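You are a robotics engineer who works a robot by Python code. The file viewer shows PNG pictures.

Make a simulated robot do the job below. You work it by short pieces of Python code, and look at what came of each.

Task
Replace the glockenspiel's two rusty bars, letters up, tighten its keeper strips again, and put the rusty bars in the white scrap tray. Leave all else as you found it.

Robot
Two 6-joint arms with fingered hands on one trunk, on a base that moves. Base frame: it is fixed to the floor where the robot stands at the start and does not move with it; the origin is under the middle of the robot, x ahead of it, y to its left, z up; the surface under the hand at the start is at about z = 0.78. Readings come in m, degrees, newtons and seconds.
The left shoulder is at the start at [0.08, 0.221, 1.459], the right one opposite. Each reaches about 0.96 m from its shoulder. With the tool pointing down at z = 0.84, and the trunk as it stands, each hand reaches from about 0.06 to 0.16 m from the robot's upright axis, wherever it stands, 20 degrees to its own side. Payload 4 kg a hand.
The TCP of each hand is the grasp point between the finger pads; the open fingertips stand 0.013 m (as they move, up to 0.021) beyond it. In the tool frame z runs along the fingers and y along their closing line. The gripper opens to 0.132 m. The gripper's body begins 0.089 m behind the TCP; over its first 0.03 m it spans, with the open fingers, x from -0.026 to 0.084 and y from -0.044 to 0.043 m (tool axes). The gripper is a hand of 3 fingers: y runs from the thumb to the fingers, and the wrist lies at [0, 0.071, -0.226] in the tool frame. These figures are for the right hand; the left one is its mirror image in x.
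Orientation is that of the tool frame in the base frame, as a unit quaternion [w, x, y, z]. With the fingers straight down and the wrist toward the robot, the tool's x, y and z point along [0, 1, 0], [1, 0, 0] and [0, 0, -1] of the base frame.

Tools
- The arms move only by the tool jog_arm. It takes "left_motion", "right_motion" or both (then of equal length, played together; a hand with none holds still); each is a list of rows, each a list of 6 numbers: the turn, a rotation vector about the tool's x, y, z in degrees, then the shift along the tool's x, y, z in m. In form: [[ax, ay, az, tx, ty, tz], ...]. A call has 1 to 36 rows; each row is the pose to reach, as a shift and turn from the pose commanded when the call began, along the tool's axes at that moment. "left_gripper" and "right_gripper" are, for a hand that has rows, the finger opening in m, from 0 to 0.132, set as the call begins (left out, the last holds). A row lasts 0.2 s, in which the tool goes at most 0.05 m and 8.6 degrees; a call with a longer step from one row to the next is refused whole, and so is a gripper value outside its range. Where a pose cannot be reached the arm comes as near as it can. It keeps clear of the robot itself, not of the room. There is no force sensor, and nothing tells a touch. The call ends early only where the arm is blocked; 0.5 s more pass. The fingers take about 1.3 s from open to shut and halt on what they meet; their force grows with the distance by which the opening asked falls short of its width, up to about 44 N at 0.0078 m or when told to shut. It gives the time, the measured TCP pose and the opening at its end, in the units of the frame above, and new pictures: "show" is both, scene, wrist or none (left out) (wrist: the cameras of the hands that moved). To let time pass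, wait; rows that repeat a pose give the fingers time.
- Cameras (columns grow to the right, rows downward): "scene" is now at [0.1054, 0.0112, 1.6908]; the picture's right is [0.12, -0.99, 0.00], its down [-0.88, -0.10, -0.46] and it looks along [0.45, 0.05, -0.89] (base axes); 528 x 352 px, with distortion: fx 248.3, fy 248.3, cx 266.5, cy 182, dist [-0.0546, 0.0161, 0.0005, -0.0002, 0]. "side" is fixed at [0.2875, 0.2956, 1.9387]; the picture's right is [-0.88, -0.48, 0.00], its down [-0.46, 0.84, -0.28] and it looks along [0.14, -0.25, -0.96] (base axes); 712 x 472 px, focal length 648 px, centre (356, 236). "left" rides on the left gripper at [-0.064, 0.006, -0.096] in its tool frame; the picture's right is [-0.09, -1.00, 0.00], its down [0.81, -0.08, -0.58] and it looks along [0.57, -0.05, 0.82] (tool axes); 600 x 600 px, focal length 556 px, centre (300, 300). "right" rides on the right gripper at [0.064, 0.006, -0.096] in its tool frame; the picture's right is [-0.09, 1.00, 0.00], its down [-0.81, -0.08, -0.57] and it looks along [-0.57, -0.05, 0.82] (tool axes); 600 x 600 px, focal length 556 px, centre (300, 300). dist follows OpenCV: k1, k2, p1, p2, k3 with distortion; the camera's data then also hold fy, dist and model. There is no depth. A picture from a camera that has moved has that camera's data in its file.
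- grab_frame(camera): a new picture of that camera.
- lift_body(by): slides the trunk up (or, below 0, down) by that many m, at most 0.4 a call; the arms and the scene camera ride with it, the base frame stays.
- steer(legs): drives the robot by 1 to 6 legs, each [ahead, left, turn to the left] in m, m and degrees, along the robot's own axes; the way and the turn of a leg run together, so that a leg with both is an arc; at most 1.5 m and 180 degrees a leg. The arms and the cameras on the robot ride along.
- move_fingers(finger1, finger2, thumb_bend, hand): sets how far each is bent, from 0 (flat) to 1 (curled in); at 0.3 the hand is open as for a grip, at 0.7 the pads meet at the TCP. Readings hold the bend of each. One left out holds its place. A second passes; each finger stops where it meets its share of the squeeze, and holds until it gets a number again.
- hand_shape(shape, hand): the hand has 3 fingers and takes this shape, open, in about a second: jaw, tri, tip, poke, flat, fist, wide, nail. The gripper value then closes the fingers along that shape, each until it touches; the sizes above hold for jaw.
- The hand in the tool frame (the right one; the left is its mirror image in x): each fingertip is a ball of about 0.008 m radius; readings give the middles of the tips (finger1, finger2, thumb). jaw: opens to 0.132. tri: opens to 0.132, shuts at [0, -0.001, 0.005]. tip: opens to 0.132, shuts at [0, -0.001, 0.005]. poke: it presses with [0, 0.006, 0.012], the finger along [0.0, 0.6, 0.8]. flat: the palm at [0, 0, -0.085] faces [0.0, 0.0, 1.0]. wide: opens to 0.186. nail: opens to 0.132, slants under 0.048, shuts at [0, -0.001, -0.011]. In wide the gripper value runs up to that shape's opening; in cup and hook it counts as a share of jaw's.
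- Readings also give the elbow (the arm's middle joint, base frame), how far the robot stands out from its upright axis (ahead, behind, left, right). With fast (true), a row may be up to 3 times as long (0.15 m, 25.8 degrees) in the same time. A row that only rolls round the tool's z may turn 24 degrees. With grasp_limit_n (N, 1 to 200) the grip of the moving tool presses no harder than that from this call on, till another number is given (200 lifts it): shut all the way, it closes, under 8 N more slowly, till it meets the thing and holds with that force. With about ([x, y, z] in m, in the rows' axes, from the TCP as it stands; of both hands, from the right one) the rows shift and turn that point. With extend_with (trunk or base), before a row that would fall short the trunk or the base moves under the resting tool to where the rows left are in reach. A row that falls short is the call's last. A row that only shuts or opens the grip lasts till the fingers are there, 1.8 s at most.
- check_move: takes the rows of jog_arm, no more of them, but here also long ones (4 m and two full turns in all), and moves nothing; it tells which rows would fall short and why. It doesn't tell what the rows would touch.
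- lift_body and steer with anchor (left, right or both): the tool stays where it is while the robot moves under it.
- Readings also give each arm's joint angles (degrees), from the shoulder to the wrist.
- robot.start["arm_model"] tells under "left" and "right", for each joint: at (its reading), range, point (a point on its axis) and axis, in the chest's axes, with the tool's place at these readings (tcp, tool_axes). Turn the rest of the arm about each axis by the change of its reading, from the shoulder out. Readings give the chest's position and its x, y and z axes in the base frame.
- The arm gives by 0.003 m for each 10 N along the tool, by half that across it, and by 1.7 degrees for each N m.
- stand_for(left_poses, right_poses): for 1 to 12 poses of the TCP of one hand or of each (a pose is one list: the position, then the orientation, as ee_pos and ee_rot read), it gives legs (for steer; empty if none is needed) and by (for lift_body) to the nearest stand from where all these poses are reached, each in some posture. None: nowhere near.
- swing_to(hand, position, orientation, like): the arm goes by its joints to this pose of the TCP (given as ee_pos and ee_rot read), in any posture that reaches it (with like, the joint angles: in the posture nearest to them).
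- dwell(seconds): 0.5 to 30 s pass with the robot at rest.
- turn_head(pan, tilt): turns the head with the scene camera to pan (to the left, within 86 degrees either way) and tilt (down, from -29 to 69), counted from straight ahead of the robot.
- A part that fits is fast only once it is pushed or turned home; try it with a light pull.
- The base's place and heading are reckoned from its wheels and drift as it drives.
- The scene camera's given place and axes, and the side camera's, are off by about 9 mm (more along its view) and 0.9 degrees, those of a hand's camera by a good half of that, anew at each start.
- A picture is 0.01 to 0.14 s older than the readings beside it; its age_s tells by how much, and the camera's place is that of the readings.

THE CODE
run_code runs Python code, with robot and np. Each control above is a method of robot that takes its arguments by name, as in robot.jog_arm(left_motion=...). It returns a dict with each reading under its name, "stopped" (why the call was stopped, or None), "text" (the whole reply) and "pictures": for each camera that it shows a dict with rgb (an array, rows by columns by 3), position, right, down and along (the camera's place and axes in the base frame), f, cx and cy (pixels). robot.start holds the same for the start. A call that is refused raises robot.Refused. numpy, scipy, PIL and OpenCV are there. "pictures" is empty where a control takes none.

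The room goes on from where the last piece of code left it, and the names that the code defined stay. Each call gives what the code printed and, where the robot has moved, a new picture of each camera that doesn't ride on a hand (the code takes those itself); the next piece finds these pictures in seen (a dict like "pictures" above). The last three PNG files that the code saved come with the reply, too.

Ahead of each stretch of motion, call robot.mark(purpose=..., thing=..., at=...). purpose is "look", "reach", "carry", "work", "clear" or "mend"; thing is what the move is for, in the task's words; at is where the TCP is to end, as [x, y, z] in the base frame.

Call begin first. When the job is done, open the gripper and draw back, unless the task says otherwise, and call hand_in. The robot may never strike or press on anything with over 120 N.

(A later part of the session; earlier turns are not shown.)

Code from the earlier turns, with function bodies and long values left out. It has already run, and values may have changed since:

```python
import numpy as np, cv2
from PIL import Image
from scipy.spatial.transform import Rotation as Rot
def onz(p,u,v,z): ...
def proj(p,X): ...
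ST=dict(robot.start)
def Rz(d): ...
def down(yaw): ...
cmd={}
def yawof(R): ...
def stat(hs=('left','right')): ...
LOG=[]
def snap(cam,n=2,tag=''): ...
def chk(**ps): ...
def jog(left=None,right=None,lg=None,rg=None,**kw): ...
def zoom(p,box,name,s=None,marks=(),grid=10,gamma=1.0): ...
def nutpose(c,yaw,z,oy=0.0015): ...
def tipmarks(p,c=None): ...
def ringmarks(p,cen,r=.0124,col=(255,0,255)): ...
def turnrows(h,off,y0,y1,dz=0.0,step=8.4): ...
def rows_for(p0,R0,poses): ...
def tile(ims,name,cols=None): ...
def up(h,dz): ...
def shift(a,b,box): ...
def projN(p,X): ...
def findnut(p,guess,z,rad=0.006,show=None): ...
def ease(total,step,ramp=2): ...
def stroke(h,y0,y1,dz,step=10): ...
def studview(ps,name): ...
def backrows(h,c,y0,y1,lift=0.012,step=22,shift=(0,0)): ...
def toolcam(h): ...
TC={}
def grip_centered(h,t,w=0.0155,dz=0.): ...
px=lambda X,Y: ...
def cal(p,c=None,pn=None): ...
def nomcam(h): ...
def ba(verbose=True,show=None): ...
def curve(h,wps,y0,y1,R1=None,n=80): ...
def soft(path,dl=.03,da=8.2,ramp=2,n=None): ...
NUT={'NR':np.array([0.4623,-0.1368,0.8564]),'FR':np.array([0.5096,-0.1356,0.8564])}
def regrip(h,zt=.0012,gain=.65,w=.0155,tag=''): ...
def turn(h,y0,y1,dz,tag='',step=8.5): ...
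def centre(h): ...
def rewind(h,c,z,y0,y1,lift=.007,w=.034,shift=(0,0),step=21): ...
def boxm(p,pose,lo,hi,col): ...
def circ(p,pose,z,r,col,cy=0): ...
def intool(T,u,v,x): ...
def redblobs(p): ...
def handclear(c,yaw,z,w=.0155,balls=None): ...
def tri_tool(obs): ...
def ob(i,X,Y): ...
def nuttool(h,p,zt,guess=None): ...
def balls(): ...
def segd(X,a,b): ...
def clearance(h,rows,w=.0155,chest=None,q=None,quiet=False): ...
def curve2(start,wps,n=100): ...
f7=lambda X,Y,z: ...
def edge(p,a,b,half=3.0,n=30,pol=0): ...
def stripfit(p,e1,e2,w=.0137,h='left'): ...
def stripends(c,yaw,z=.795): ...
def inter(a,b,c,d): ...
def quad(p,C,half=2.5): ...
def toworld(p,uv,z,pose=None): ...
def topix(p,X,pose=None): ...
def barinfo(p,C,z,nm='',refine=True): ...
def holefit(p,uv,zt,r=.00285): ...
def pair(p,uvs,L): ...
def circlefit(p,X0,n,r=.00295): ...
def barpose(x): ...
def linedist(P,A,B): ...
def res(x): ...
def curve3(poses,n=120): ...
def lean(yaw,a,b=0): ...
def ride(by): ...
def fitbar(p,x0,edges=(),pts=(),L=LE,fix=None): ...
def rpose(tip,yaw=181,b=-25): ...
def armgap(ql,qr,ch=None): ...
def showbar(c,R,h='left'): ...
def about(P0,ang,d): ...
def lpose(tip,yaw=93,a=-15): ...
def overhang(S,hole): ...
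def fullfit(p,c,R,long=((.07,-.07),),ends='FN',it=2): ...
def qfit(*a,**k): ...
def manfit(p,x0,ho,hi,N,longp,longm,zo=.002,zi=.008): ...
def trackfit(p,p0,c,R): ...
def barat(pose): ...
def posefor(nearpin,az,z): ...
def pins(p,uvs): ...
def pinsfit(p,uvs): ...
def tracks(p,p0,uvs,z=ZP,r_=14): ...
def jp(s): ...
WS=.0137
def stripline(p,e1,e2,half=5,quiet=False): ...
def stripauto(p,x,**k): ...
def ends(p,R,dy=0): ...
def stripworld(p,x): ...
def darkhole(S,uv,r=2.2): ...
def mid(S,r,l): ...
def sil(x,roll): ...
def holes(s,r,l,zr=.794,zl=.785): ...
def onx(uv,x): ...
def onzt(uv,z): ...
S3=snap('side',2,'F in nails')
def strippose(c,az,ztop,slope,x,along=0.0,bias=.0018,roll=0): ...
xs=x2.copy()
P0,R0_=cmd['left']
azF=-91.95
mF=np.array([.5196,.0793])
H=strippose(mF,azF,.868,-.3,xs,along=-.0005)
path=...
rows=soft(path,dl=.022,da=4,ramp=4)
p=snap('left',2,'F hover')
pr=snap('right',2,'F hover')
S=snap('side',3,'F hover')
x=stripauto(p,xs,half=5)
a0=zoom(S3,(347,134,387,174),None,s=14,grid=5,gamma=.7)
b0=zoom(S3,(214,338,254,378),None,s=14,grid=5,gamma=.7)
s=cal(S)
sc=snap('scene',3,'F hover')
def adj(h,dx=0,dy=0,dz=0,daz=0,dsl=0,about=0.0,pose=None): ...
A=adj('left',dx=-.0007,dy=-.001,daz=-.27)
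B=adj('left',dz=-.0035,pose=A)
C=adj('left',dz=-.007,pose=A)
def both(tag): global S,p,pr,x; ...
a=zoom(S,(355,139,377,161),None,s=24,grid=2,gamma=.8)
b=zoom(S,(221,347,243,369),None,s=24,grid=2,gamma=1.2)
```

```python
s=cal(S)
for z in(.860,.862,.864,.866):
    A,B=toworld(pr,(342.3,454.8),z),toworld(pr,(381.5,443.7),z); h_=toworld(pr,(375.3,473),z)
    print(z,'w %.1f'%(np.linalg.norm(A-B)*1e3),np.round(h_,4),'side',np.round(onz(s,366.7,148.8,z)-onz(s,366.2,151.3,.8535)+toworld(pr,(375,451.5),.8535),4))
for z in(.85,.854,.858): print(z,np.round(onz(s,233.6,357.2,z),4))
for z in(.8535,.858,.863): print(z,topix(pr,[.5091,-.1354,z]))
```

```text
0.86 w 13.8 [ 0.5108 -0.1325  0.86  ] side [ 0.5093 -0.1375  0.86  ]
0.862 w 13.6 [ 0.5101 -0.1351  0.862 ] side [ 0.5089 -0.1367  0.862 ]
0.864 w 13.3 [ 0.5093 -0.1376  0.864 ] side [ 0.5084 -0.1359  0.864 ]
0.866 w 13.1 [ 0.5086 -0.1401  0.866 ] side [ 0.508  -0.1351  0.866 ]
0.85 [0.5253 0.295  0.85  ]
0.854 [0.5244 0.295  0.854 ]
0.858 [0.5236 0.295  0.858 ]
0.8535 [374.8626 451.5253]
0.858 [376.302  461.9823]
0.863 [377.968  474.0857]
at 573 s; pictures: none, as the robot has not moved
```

```python
rows=[adj('left',dx=.0004*min(1,2*t),dy=.0005*min(1,2*t),dz=-.002*t,dsl=-1.2*t,about=-.215) for t in(.25,.5,.75,1)]
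jog(left=rows); both('F right in')
zoom(pr,(300,370,460,530),'b.png',gamma=.7,grid=10)
a=zoom(S,(355,139,377,161),None,s=24,grid=2,gamma=.8); b=zoom(S,(221,347,243,369),None,s=24,grid=2,gamma=1.2); tile([a,b],'a.png')
```

```text
left p [0.5171 0.0793 0.8493] yaw 178.0 z [ 0.0066  0.0536 -0.9985] w 0.0062 bend [0.73, 0.73, 0.57] q [-22.7, 9.5, 0.0, 118.8, -15.4, -90.3, -165.9]
    meas-cmd mm [-0.8  0.7 -1. ] deg [ 0.5 -0.3  0.2]
t 574.3 chest [0.0026, 0.0004, 1.2569] base [0.0001, -0.0014, -0.0]
[[-11.9, 12.4, -9.9], [11.9, 12.3, -10.7], [-0.2, -9.8, -13.1]]
y -0.99 z -5.60 yaw -0.08 pitch -2.51 [([286.2, 10.0], [239.6, 590.0], 0.35), ([377.1, 10.1], [285.1, 589.8], 0.19)]
at 574 s; pictures: scene, side, b.png, a.png
```

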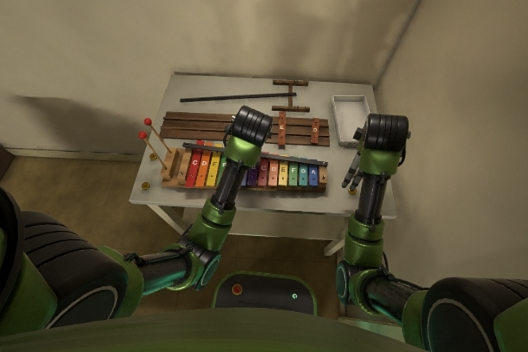

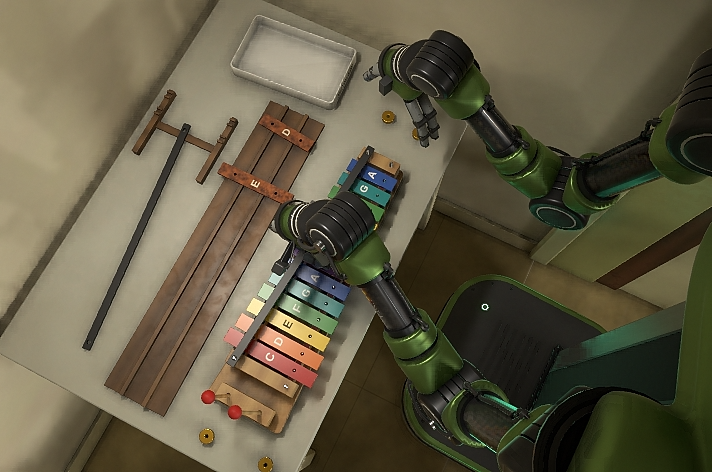

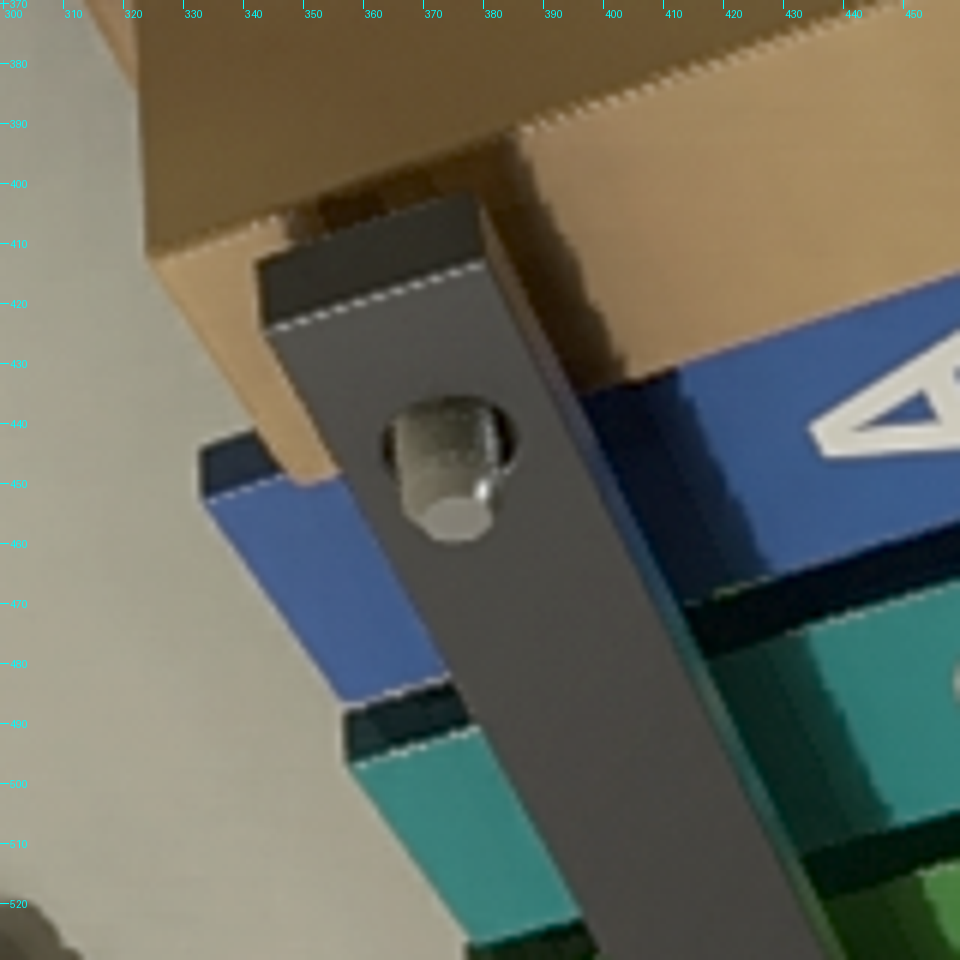

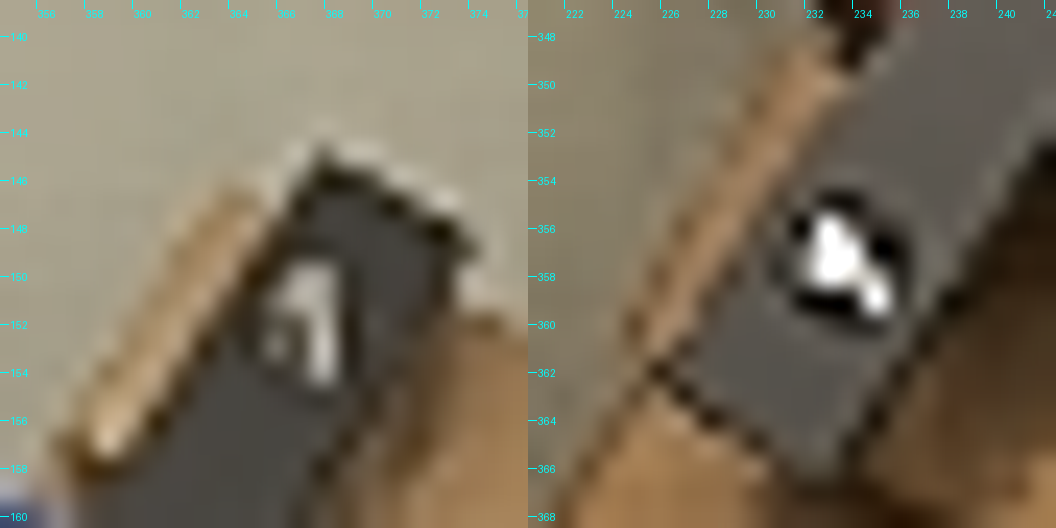

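```python
rows=[adj('left',dx=.0003*t,dz=-.0098*t,dsl=.8*t) for t in(.2,.45,.7,.9,1)]
jog(left=rows); both('F down')
zoom(pr,(300,370,460,530),'b.png',gamma=.7,grid=10)
a=zoom(S,(355,139,377,161),None,s=24,grid=2,gamma=.8); b=zoom(S,(221,347,243,369),None,s=24,grid=2,gamma=1.2); tile([a,b],'a.png')
print([ (i,LOG[i]['tag']) for i in range(120,170) if LOG[i]['cam']=='side'])
```

```text
left p [0.5172 0.0795 0.8387] yaw 177.9 z [ 0.0049  0.0353 -0.9994] w 0.0064 bend [0.73, 0.73, 0.57] q [-22.0, 8.7, 0.0, 118.0, -14.2, -88.5, -165.4]
    meas-cmd mm [-1.   0.9 -1.8] deg [ 0.3 -0.2  0.1]
t 575.6 chest [0.0026, 0.0004, 1.2569] base [0.0001, -0.0014, -0.0]
[[-11.9, 12.4, -9.9], [11.9, 12.3, -10.7], [-0.2, -9.8, -13.1]]
y -1.12 z -5.57 yaw 0.02 pitch -3.65 [([287.8, 10.1], [239.5, 590.0], 0.47), ([377.6, 10.1], [285.9, 590.1], 0.49)]
[(120, ''), (124, ''), (128, ''), (132, ''), (136, ''), (141, ''), (143, 'S13'), (144, ''), (146, ''), (148, ''), (152, ''), (155, ''), (158, ''), (159, ''), (164, ''), (166, '')]
at 576 s; pictures: scene, side, b.png, a.png
```

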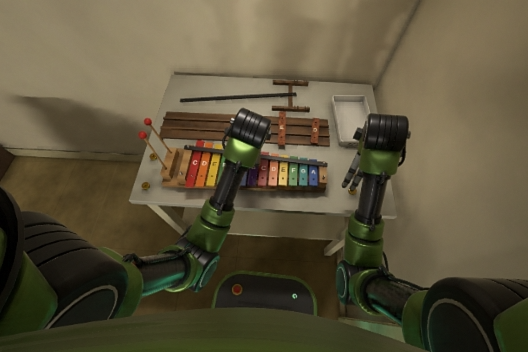

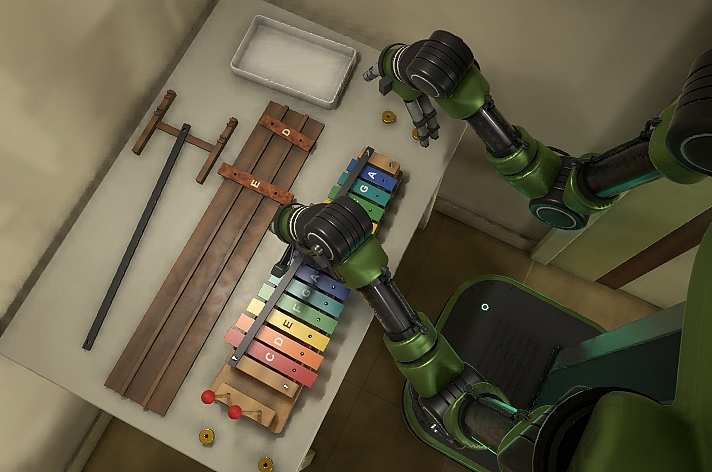

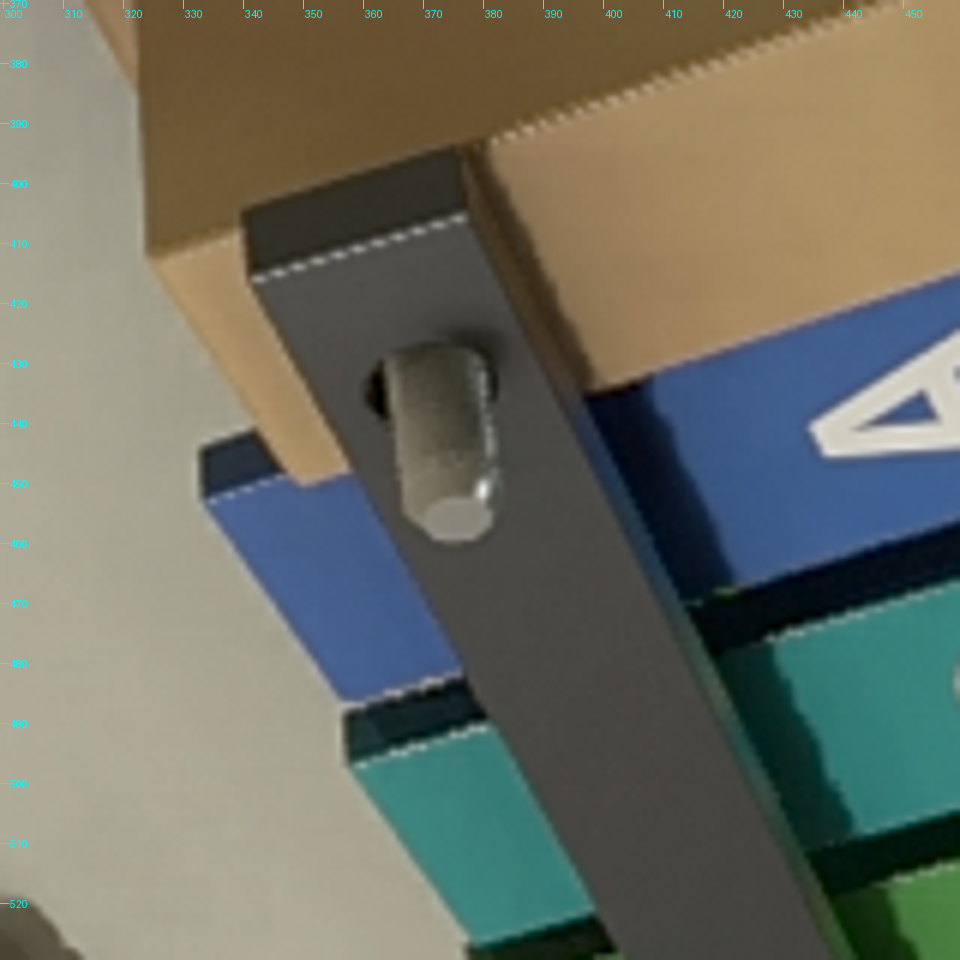

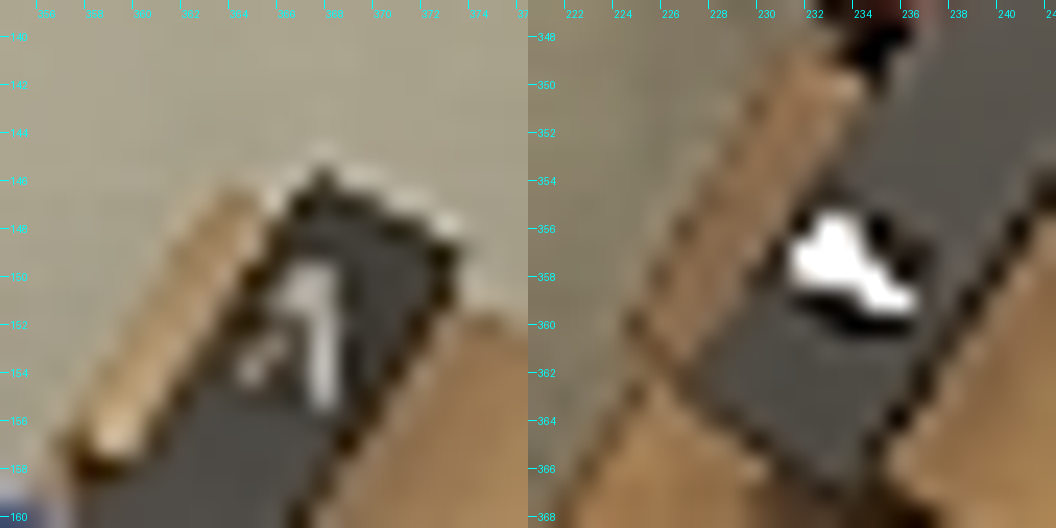

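```python
rows=[adj('left',dz=-.0016*t,dsl=-.35*t) for t in(.5,1)]
jog(left=rows)
robot.mark(purpose='clear',thing='far keeper strip',at=list(cmd['left'][0]+[0,0,.025]))
jog(left=[cmd['left']]*2+[up('left',d) for d in(.003,.011,.02)],lg=.025)
p=snap('left',2,'F released'); pr=snap('right',2,'F released'); S=snap('side',3,'F released'); stat(['left'])
zoom(pr,(300,370,460,530),'b.png',gamma=.7,grid=10)
a=zoom(S,(355,139,377,161),None,s=24,grid=2,gamma=.8); b=zoom(S,(221,347,243,369),None,s=24,grid=2,gamma=1.2)
a0=zoom(LOG[146],(355,139,377,161),None,s=24,grid=2,gamma=.8); b0=zoom(LOG[146],(221,347,243,369),None,s=24,grid=2,gamma=1.2); tile([a,b,a0,b0],'a.png',2)
Image.fromarray(p['rgb']).save('c.png')
```

```text
left p [0.516  0.0788 0.8572] yaw 177.9 z [ 0.005   0.0437 -0.999 ] w 0.0254 bend [0.68, 0.68, 0.48] q [-22.2, 10.2, 0.0, 119.4, -14.6, -91.6, -166.3]
    meas-cmd mm [-2.2  0.2 -1.7] deg [ 0.4 -0.2  0.1]
t 578.6 chest [0.0027, 0.0004, 1.2569] base [0.0001, -0.0014, -0.0]
at 579 s; pictures: scene, side, b.png, a.png, c.png
```

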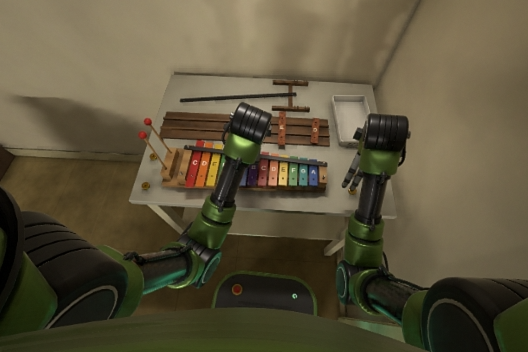

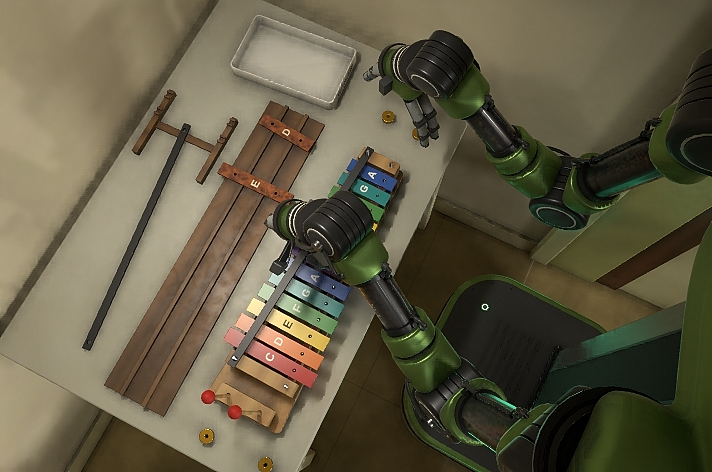

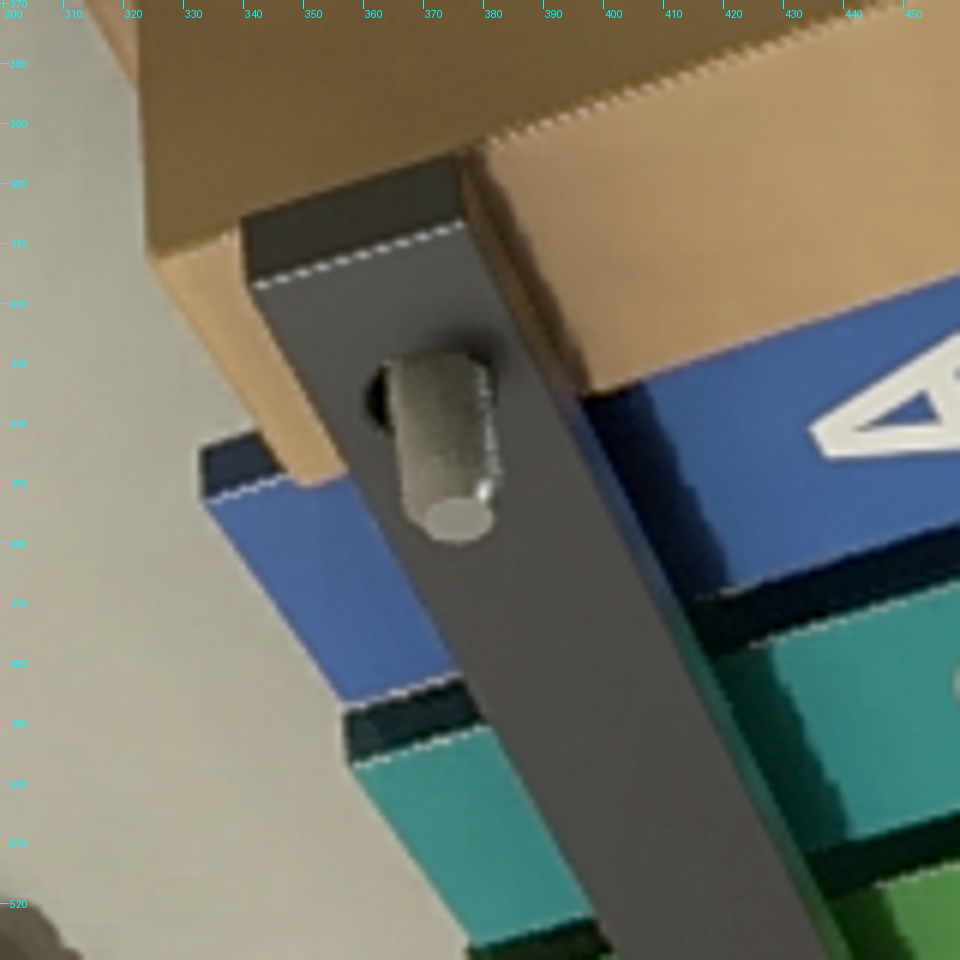

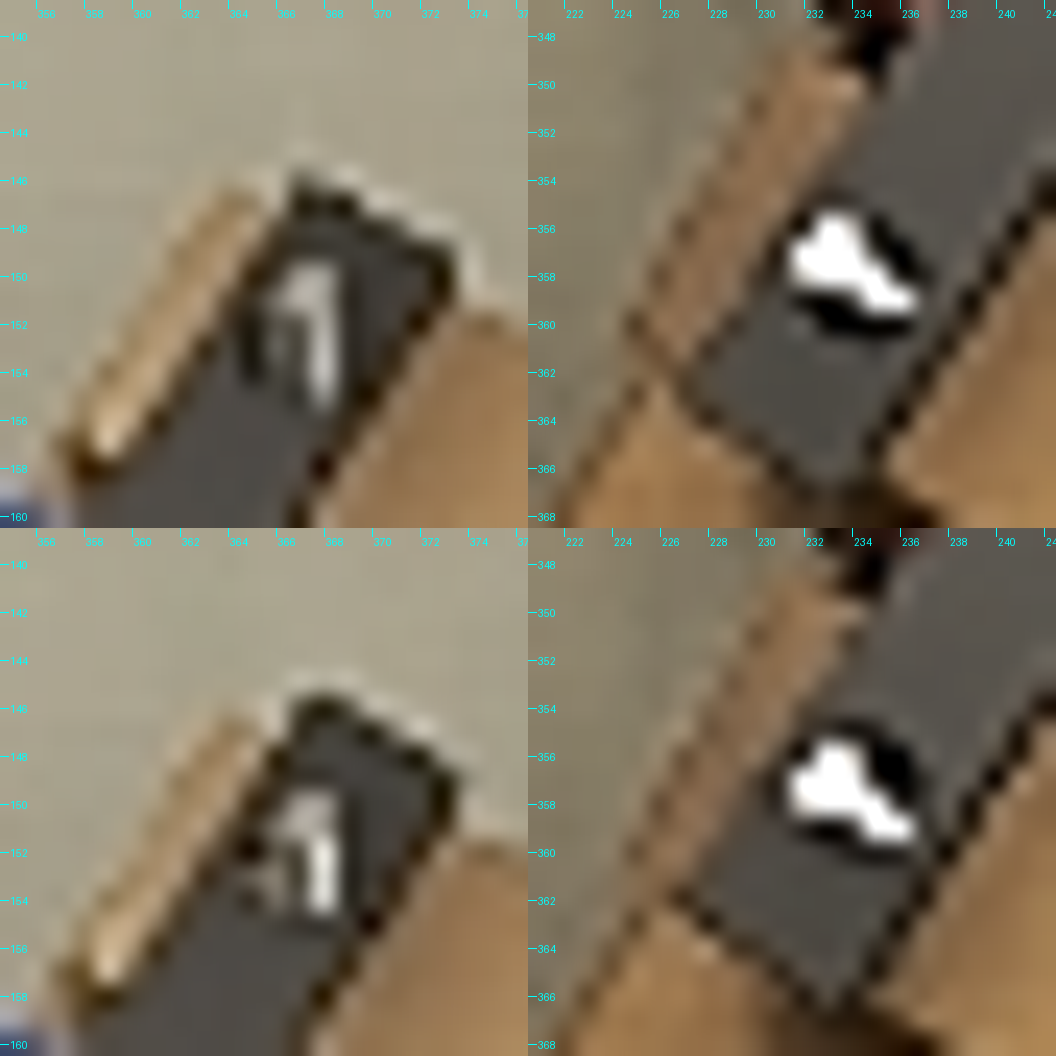

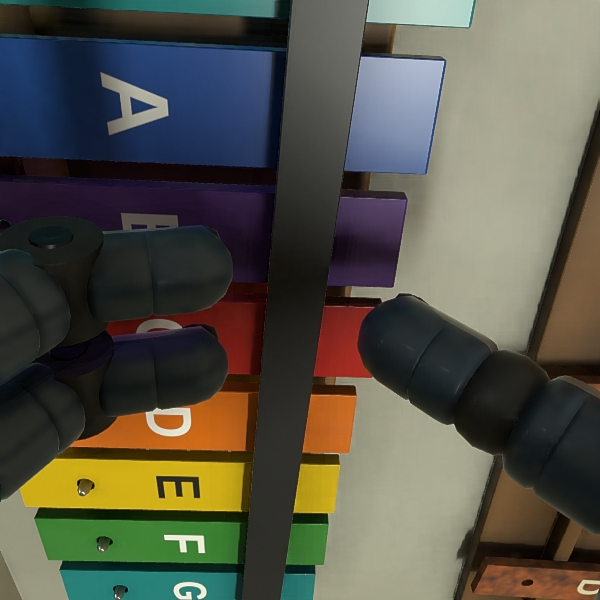

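```python
gN=np.array([.8176,.183]); Rn=down(-169.9)
P0,R0_=cmd['left']
path=curve3([(P0,R0_),(P0+[.012,.003,.012],R0_),(np.array([.68,.13,.865]),down(-175.5)),(np.r_[gN-[.012,.003],.825],Rn),(np.r_[gN,.803],Rn)])
rows=soft(path,dl=.04,da=6,ramp=3); print(len(rows))
r=chk(left=rows+[(np.r_[gN,.782],Rn)])
if 'every row' in r['text']:
    robot.mark(purpose='reach',thing='near keeper strip',at=[.8176,.183,.783])
    jog(left=rows)
    p=snap('left',2,'N hover'); stat(['left']); x=stripauto(p,[0,.011,0,-.02],half=8); print(stripworld(p,x))
    Image.fromarray(p['rgb']).save('a.png')
```

```text
12
every row is in reach
left fingertips at the last pose, as now bent (base frame): [[0.794, 0.192, 0.792], [0.799, 0.169, 0.793], [0.838, 0.188, 0.794]]
left p [0.8159 0.1833 0.8057] yaw -169.9 z [ 0.0008  0.0072 -1.    ] w 0.0254 bend [0.68, 0.68, 0.48] q [-4.3, 52.7, 0.0, 39.2, -11.7, -53.1, -162.0]
    meas-cmd mm [-1.7  0.3  2.7] deg [ 0.4 -0.  -0. ]
t 581.6 chest [0.0047, 0.001, 1.256] base [0.0001, -0.0014, -0.0]
y -1.32 z 14.06 yaw -0.04 pitch -1.69 [([288.8, 10.6], [240.5, 590.3], 0.19), ([364.5, 10.7], [277.4, 590.5], 0.16)]
(array([0.8189, 0.1832, 0.7889]), array([ 0.1759, -0.984 ,  0.0295]))
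at 582 s; pictures: scene, side, a.png
```

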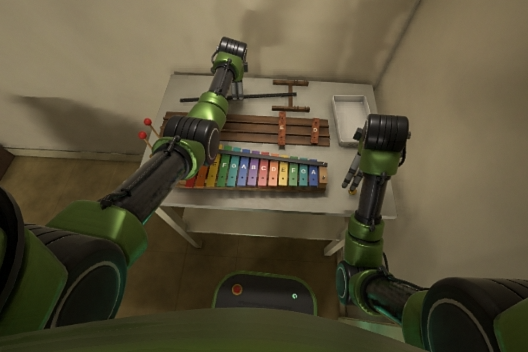

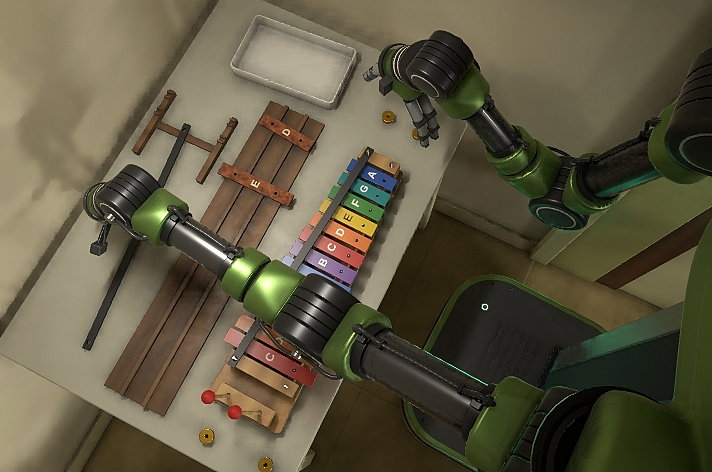

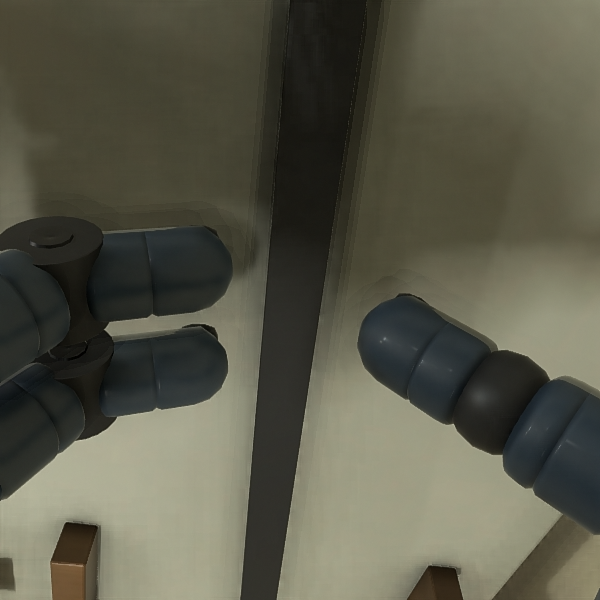

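```python
gN=np.array([.8188,.1832])
jog(left=[(np.r_[gN,z],Rn) for z in(.797,.789,.784,.782)])
p=snap('left',2,'N down'); stat(['left']); x=stripauto(p,[0,-.008,0,-.02],half=8)
```

```text
left p [0.8183 0.1834 0.7814] yaw -170.0 z [ 0.0023  0.0059 -1.    ] w 0.0254 bend [0.68, 0.68, 0.48] q [-4.3, 54.7, 0.0, 31.4, -12.7, -47.4, -160.5]
    meas-cmd mm [-0.5  0.2 -0.6] deg [ 0.3 -0.1 -0.1]
t 583.6 chest [0.0048, 0.001, 1.256] base [0.0001, -0.0014, -0.0]
y 1.12 z -8.84 yaw -0.08 pitch -1.58 [([271.5, 9.4], [232.5, 589.7], 0.2), ([366.7, 8.8], [278.8, 589.6], 0.18)]
at 584 s; pictures: scene, side
```

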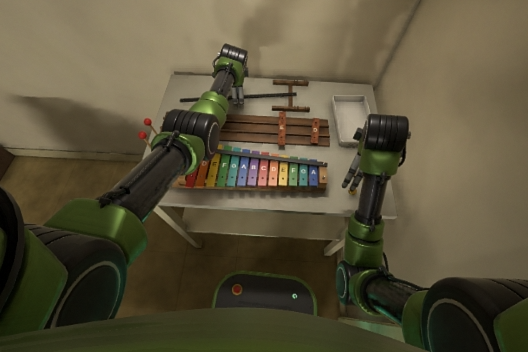

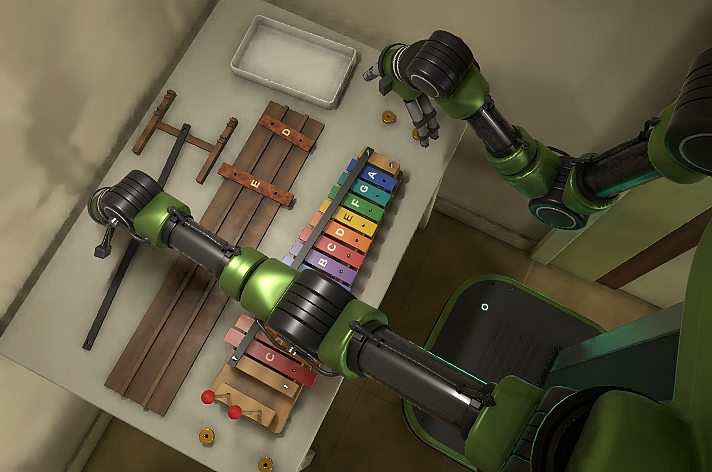

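```python
gN=np.array([.8179,.1831])
jog(left=[(np.r_[gN,.7825],Rn)]*8,lg=0.0,grasp_limit_n=6)
p=snap('left',2,'N shut'); stat(['left']); print(np.round(p['tips']*1e3,1).tolist()); x=stripauto(p,[-.0005,-.007,0,-.02],half=8)
if .004<ST['left_grip_width']<.009:
    robot.mark(purpose='carry',thing='near keeper strip',at=[.445,.079,.839])
    jog(left=[(np.r_[gN,z],Rn) for z in(.785,.789,.794,.798)])
    p=snap('left',2,'N lift'); stat(['left']); print(np.round(p['tips']*1e3,1).tolist()); x=stripauto(p,x,half=6)
zoom(p,(150,150,450,450),'a.png',gamma=.55,grid=20)
```

```text
left p [0.8161 0.1833 0.7836] yaw -169.9 z [ 0.0023  0.0059 -1.    ] w 0.0083 bend [0.74, 0.74, 0.55] q [-4.3, 53.9, 0.0, 33.1, -12.6, -48.3, -160.7]
    meas-cmd mm [-1.8  0.2  1.1] deg [ 0.3 -0.1 -0. ]
t 585.3 chest [0.0044, 0.0009, 1.2561] base [0.0001, -0.0014, -0.0]
[[-12.1, 9.8, -10.7], [12.3, 10.2, -12.2], [-0.4, -11.6, -13.9]]
y -0.94 z -14.35 yaw -1.34 pitch 3.32 [([275.7, 9.4], [247.1, 590.7], 1.08), ([382.7, 10.9], [291.3, 591.4], 0.44)]
left p [0.8162 0.184  0.7979] yaw -169.9 z [ 0.001   0.0044 -1.    ] w 0.0065 bend [0.74, 0.74, 0.55] q [-4.4, 53.3, 0.0, 36.8, -12.0, -51.4, -161.6]
    meas-cmd mm [-1.7  0.9 -0.1] deg [ 0.2 -0.1 -0. ]
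t 586.6 chest [0.0049, 0.001, 1.256] base [0.0001, -0.0014, -0.0]
[[-12.1, 9.8, -10.7], [11.9, 10.4, -11.1], [0.4, -12.4, -13.1]]
y -1.08 z -16.32 yaw -1.51 pitch 7.76 [([274.2, 9.9], [249.1, 590.1], 1.03), ([390.6, 11.2], [289.8, 589.7], 0.11)]
at 587 s; pictures: scene, side, a.png
```

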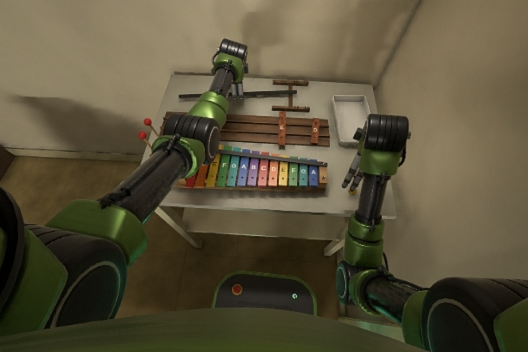

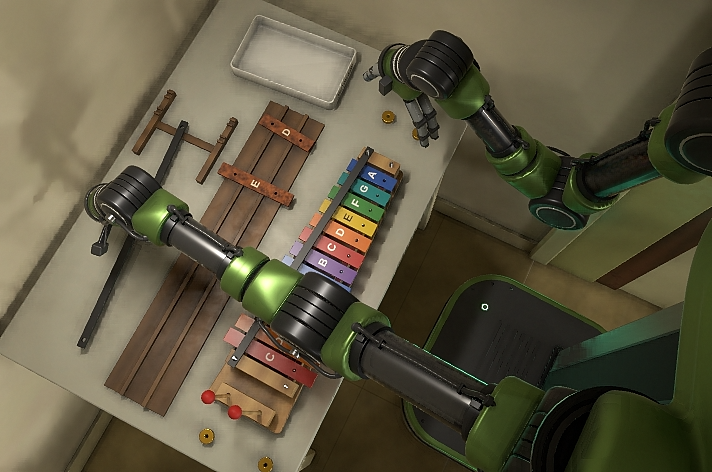

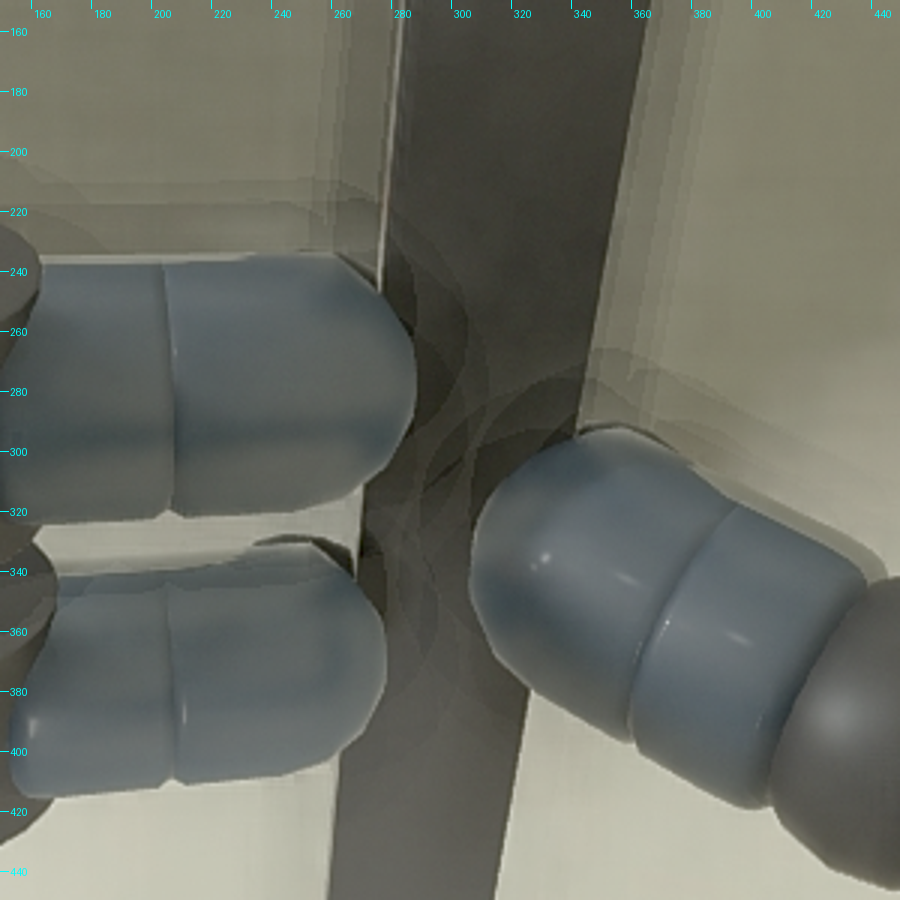

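```python
p=snap('left',2,'N lift b')
x=stripauto(p,[-.0025,-.006,0,-.018],half=4)
xs=x.copy()
xr=stripauto(LOG[162],[0,.001,0,0],half=8)
cN,dN=stripworld(LOG[162],xr); print(cN,dN,np.degrees(np.arctan2(dN[1],dN[0])))
dS=np.array(NUT['NR'][:2])+[.0015,0]-NUT['NL'][:2]; print('studs az',np.degrees(np.arctan2(dS[1],dS[0])),(np.array(NUT['NR'])+NUT['NL'])/2)
pF=[q for q in LOG if q['tag']=='F down' and q['cam']=='left'][0]
print('far final',stripworld(pF,np.array([-.00112,-.00557,np.radians(.02),0])))
zoom(p,(200,0,440,600),'a.png',gamma=.55,grid=20,s=1.8,marks=[proj(TC['left'],np.array([t,x[0]+x[2]*t+s_*WS/2,x[1]+x[3]*t])) for t in np.linspace(-.05,.12,12) for s_ in(1,-1)])
```

```text
y -2.70 z -6.33 yaw -0.25 pitch 0.01 [([296.8, 10.0], [246.2, 590.2], 0.22), ([390.8, 10.2], [289.7, 590.2], 0.11)]
y -0.47 z 0.81 yaw -0.29 pitch -1.51 [([282.0, 10.1], [239.4, 590.2], 0.64), ([367.9, 10.0], [281.1, 590.7], 0.23)]
[0.4468 0.0777 0.8447] [ 0.0773 -0.9967  0.0263] -85.56482529632113
studs az -85.5205978932132 [0.4462 0.0781 0.8563]
far final (array([0.5193, 0.0784, 0.846 ]), array([-0.0395, -0.9988, -0.0305]))
at 587 s; pictures: a.png
```

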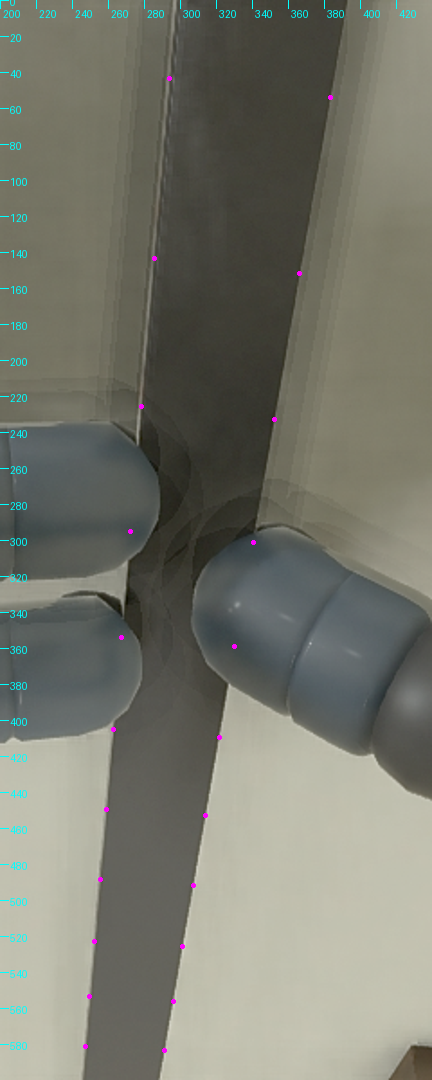

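```python
azN=-85.65; mN=np.array([.4463,.0779])
xs[3]=np.radians(-1.2)
H=strippose(mN,azN,.871,0,xs,along=0.0); print(H[0],yawof(H[1]))
P0,R0_=cmd['left']
path=curve3([(P0,R0_),(P0+[-.002,-.002,.022],R0_),(np.array([.76,.145,.858]),down(-171.5)),(np.array([.64,.092,.884]),strippose(mN,azN+1,.87,0,xs)[1]),(np.array([.52,.079,.886]),H[1]),(H[0]+[.015,0,.01],H[1]),H])
rows=soft(path,dl=.025,da=4,ramp=4); print(len(rows))
qs=clearance('left',rows,w=.01,quiet=True); print(np.round(qs[-1]), armgap(qs[-1],np.array(ST['right_joint angles']))); r=chk(left=rows)
print(np.round([ends(pp,R)[1] for pp,R in rows[8:]],3))
if 'every row' in r['text']:
    robot.mark(purpose='carry',thing='near keeper strip',at=[float(H[0][0]),float(H[0][1]),.839])
    jog(left=rows); x=xs.copy(); both('N hover')
    Image.fromarray(p['rgb']).save('c.png'); zoom(pr,(440,330,600,490),'b.png',gamma=.7,grid=10)
    a=zoom(S,(380,151,402,173),None,s=24,grid=2,gamma=.8); b=zoom(S,(272,375,294,397),None,s=24,grid=2,gamma=1.2)
    a0=zoom(S3,(380,151,402,173),None,s=24,grid=2,gamma=.8); b0=zoom(S3,(272,375,294,397),None,s=24,grid=2,gamma=1.2); tile([a,b,a0,b0],'a.png',2)
```

```text
[0.4436 0.0778 0.8665] -175.8986995951314
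22
worst mm 124.9 ('fore', 2) ik err 0.0
[ -27.    3.    0.  131.  -20.  -98. -158.] (0.145, 'wrist', 'wrist')
every row is in reach
left fingertips at the last pose, as now bent (base frame): [[0.431, 0.09, 0.876], [0.433, 0.066, 0.875], [0.454, 0.079, 0.878]]
[[0.674 0.34  0.878]
 [0.655 0.331 0.883]
 [0.635 0.323 0.887]
 [0.613 0.318 0.889]
 [0.59  0.315 0.89 ]
 [0.567 0.312 0.89 ]
 [0.543 0.309 0.891]
 [0.52  0.308 0.891]
 [0.496 0.307 0.891]
 [0.472 0.306 0.888]
 [0.453 0.306 0.884]
 [0.439 0.306 0.88 ]
 [0.431 0.306 0.874]
 [0.427 0.306 0.871]]
left p [0.4425 0.0807 0.8651] yaw -175.7 z [ 0.0033  0.0242 -0.9997] w 0.0048 bend [0.73, 0.73, 0.56] q [-27.7, 2.1, 0.0, 131.3, -21.2, -97.5, -158.2]
    meas-cmd mm [-1.1  2.9 -1.4] deg [ 0.2 -0.3  0.2]
t 592.3 chest [0.0028, 0.0003, 1.2559] base [0.0001, -0.0014, -0.0]
[[-11.7, 9.9, -9.7], [11.9, 11.1, -10.1], [0.0, -11.3, -13.4]]
y -2.50 z -5.41 yaw -0.14 pitch -2.95 [([295.8, 9.9], [245.0, 589.9], 0.3), ([386.2, 9.4], [290.8, 590.0], 0.15)]
at 592 s; pictures: scene, side, c.png, b.png, a.png
```

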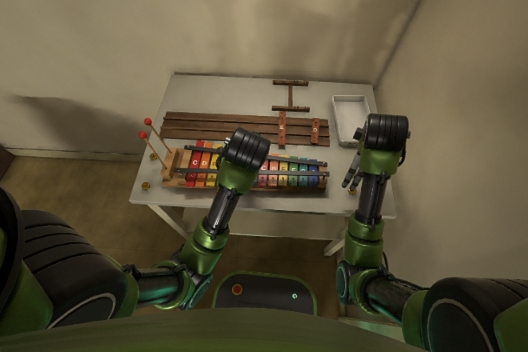

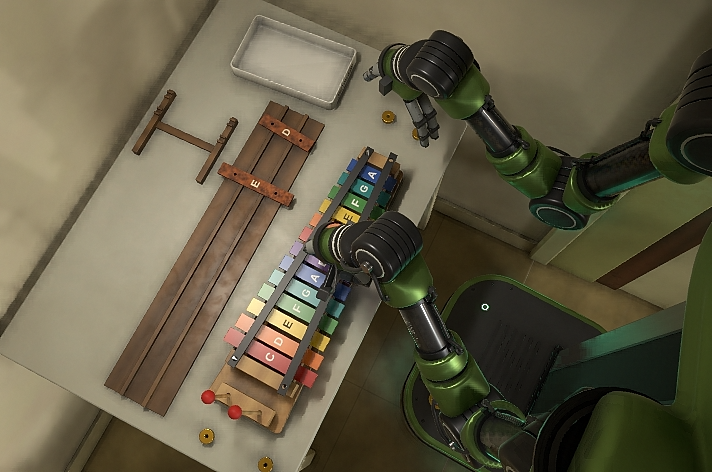

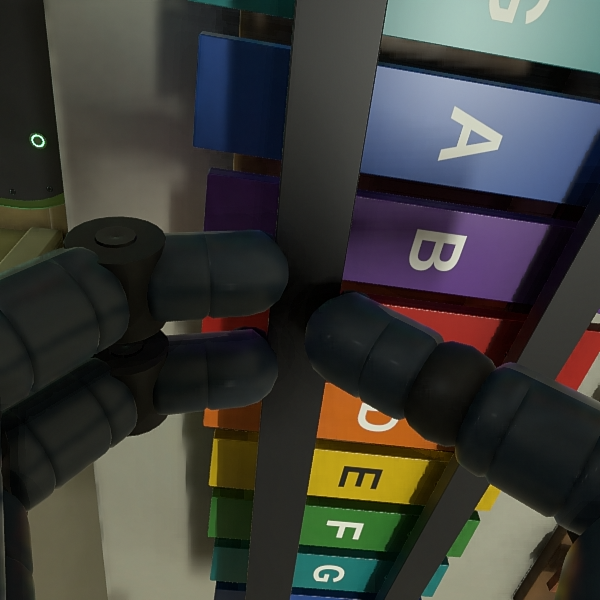

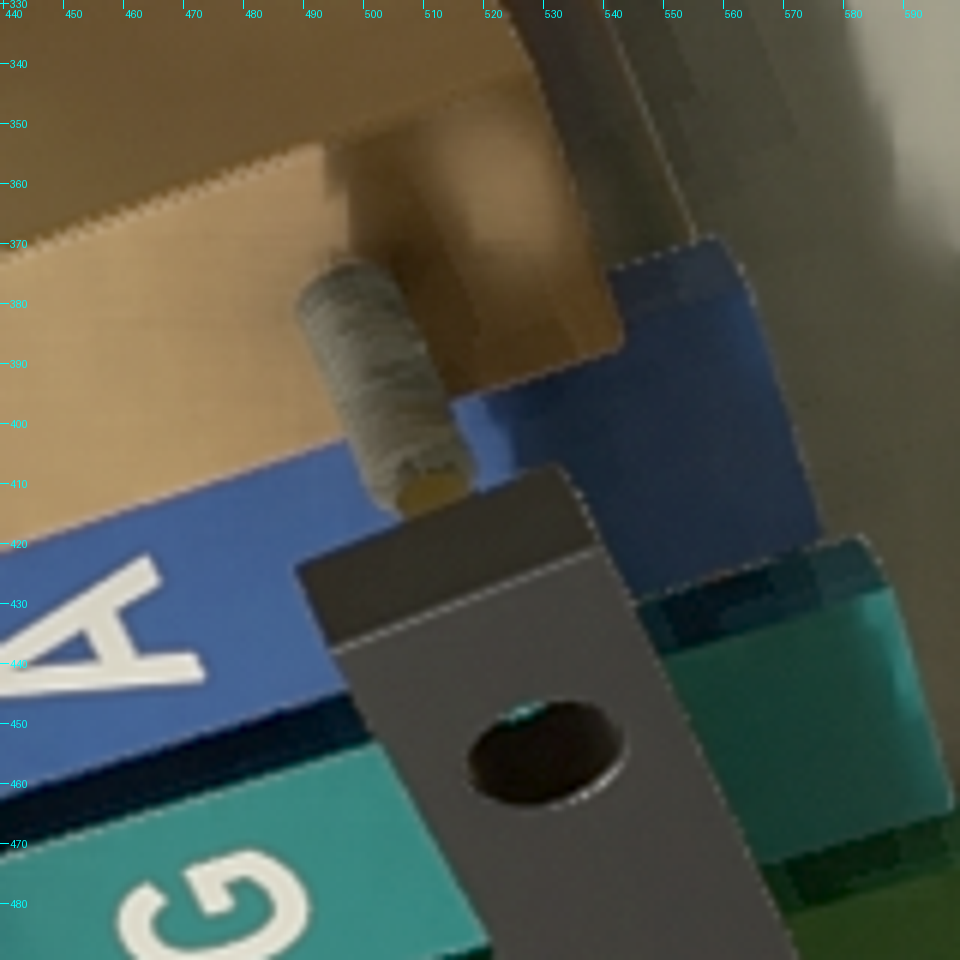

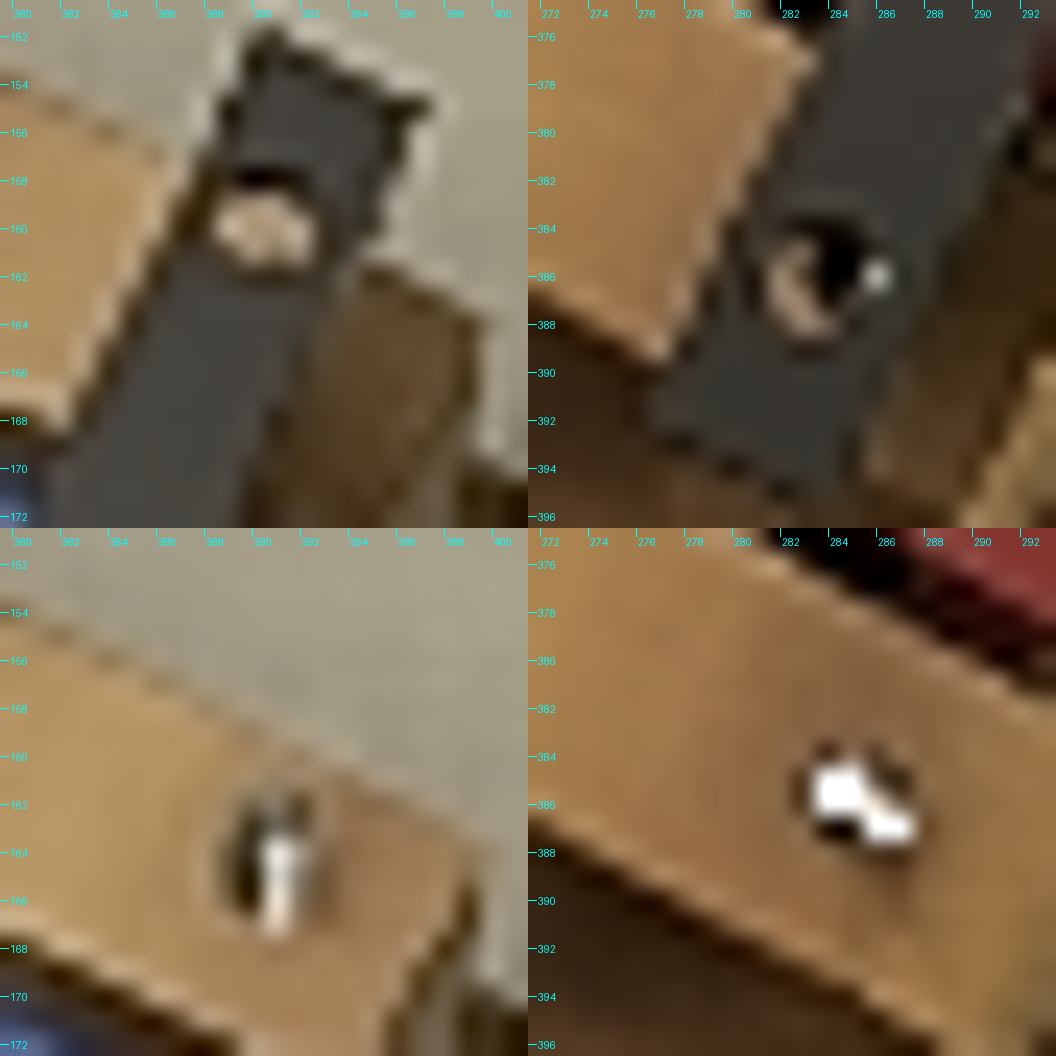

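```python
s=cal(S)
tipR=toworld(pr,(511.5,411.5),.855); print('stud base',toworld(pr,(497,379),.8385),'tip',tipR, 'far flat',toworld(pr,(375.5,456),.855))
for z in(.866,.868,.870,.872,.874):
    A,B=toworld(pr,(494.5,438.3),z),toworld(pr,(539,420.6),z); h_=toworld(pr,(530.5,454.8),z)
    print(z,'w %.1f'%(np.linalg.norm(A-B)*1e3),np.round((h_-tipR)[:2]*1e3,1),'side',np.round((onz(s,390.4,159.6,z)-onz(s,390.7,162.7,.855))[:2]*1e3,1))
for z in(.862,.866,.87): print(z,np.round((onz(s,283.3,386.1,z)-onz(s,284.4,385.4,.855))[:2]*1e3,1))
```

```text
stud base [ 0.4616 -0.1355  0.8385] tip [ 0.4614 -0.1366  0.855 ] far flat [ 0.5092 -0.1349  0.855 ]
0.866 w 14.2 [-0.5  9.1] side [ 1.5 -0.6]
0.868 w 14.0 [-0.4  6.3] side [1.2 0.2]
0.87 w 13.7 [-0.3  3.6] side [0.9 1. ]
0.872 w 13.5 [-0.2  0.9] side [0.5 1.8]
0.874 w 13.2 [-0.1 -1.9] side [0.2 2.6]
0.862 [0.1 1.8]
0.866 [-0.4  1.8]
0.87 [-1.   1.8]
at 592 s; pictures: none, as the robot has not moved
```

```python
A=adj('left',dx=.0001,dy=-.0015,dz=-.002); B=adj('left',dz=-.002,pose=A); C=adj('left',dz=-.004,pose=A)
jog(left=[A,B,C]); both('N low')
def showN():
    zoom(pr,(440,330,600,490),'b.png',gamma=.7,grid=10)
    a=zoom(S,(380,151,402,173),None,s=24,grid=2,gamma=.8); b=zoom(S,(272,375,294,397),None,s=24,grid=2,gamma=.8); tile([a,b],'a.png',2)
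showN()
```

```text
left p [0.4422 0.0785 0.8591] yaw -175.7 z [ 0.0033  0.0242 -0.9997] w 0.0048 bend [0.73, 0.73, 0.56] q [-28.1, 1.5, 0.0, 130.6, -21.4, -96.4, -157.5]
    meas-cmd mm [-1.5  2.2 -1.4] deg [ 0.2 -0.3  0.2]
t 593.2 chest [0.0028, 0.0003, 1.2559] base [0.0001, -0.0014, -0.0]
[[-11.7, 9.9, -9.7], [11.9, 11.1, -10.1], [0.0, -11.3, -13.4]]
y -2.49 z -5.21 yaw -0.14 pitch -3.21 [([295.7, 10.0], [245.0, 590.0], 0.36), ([385.6, 9.9], [290.9, 590.0], 0.48)]
at 593 s; pictures: scene, side, b.png, a.png
```

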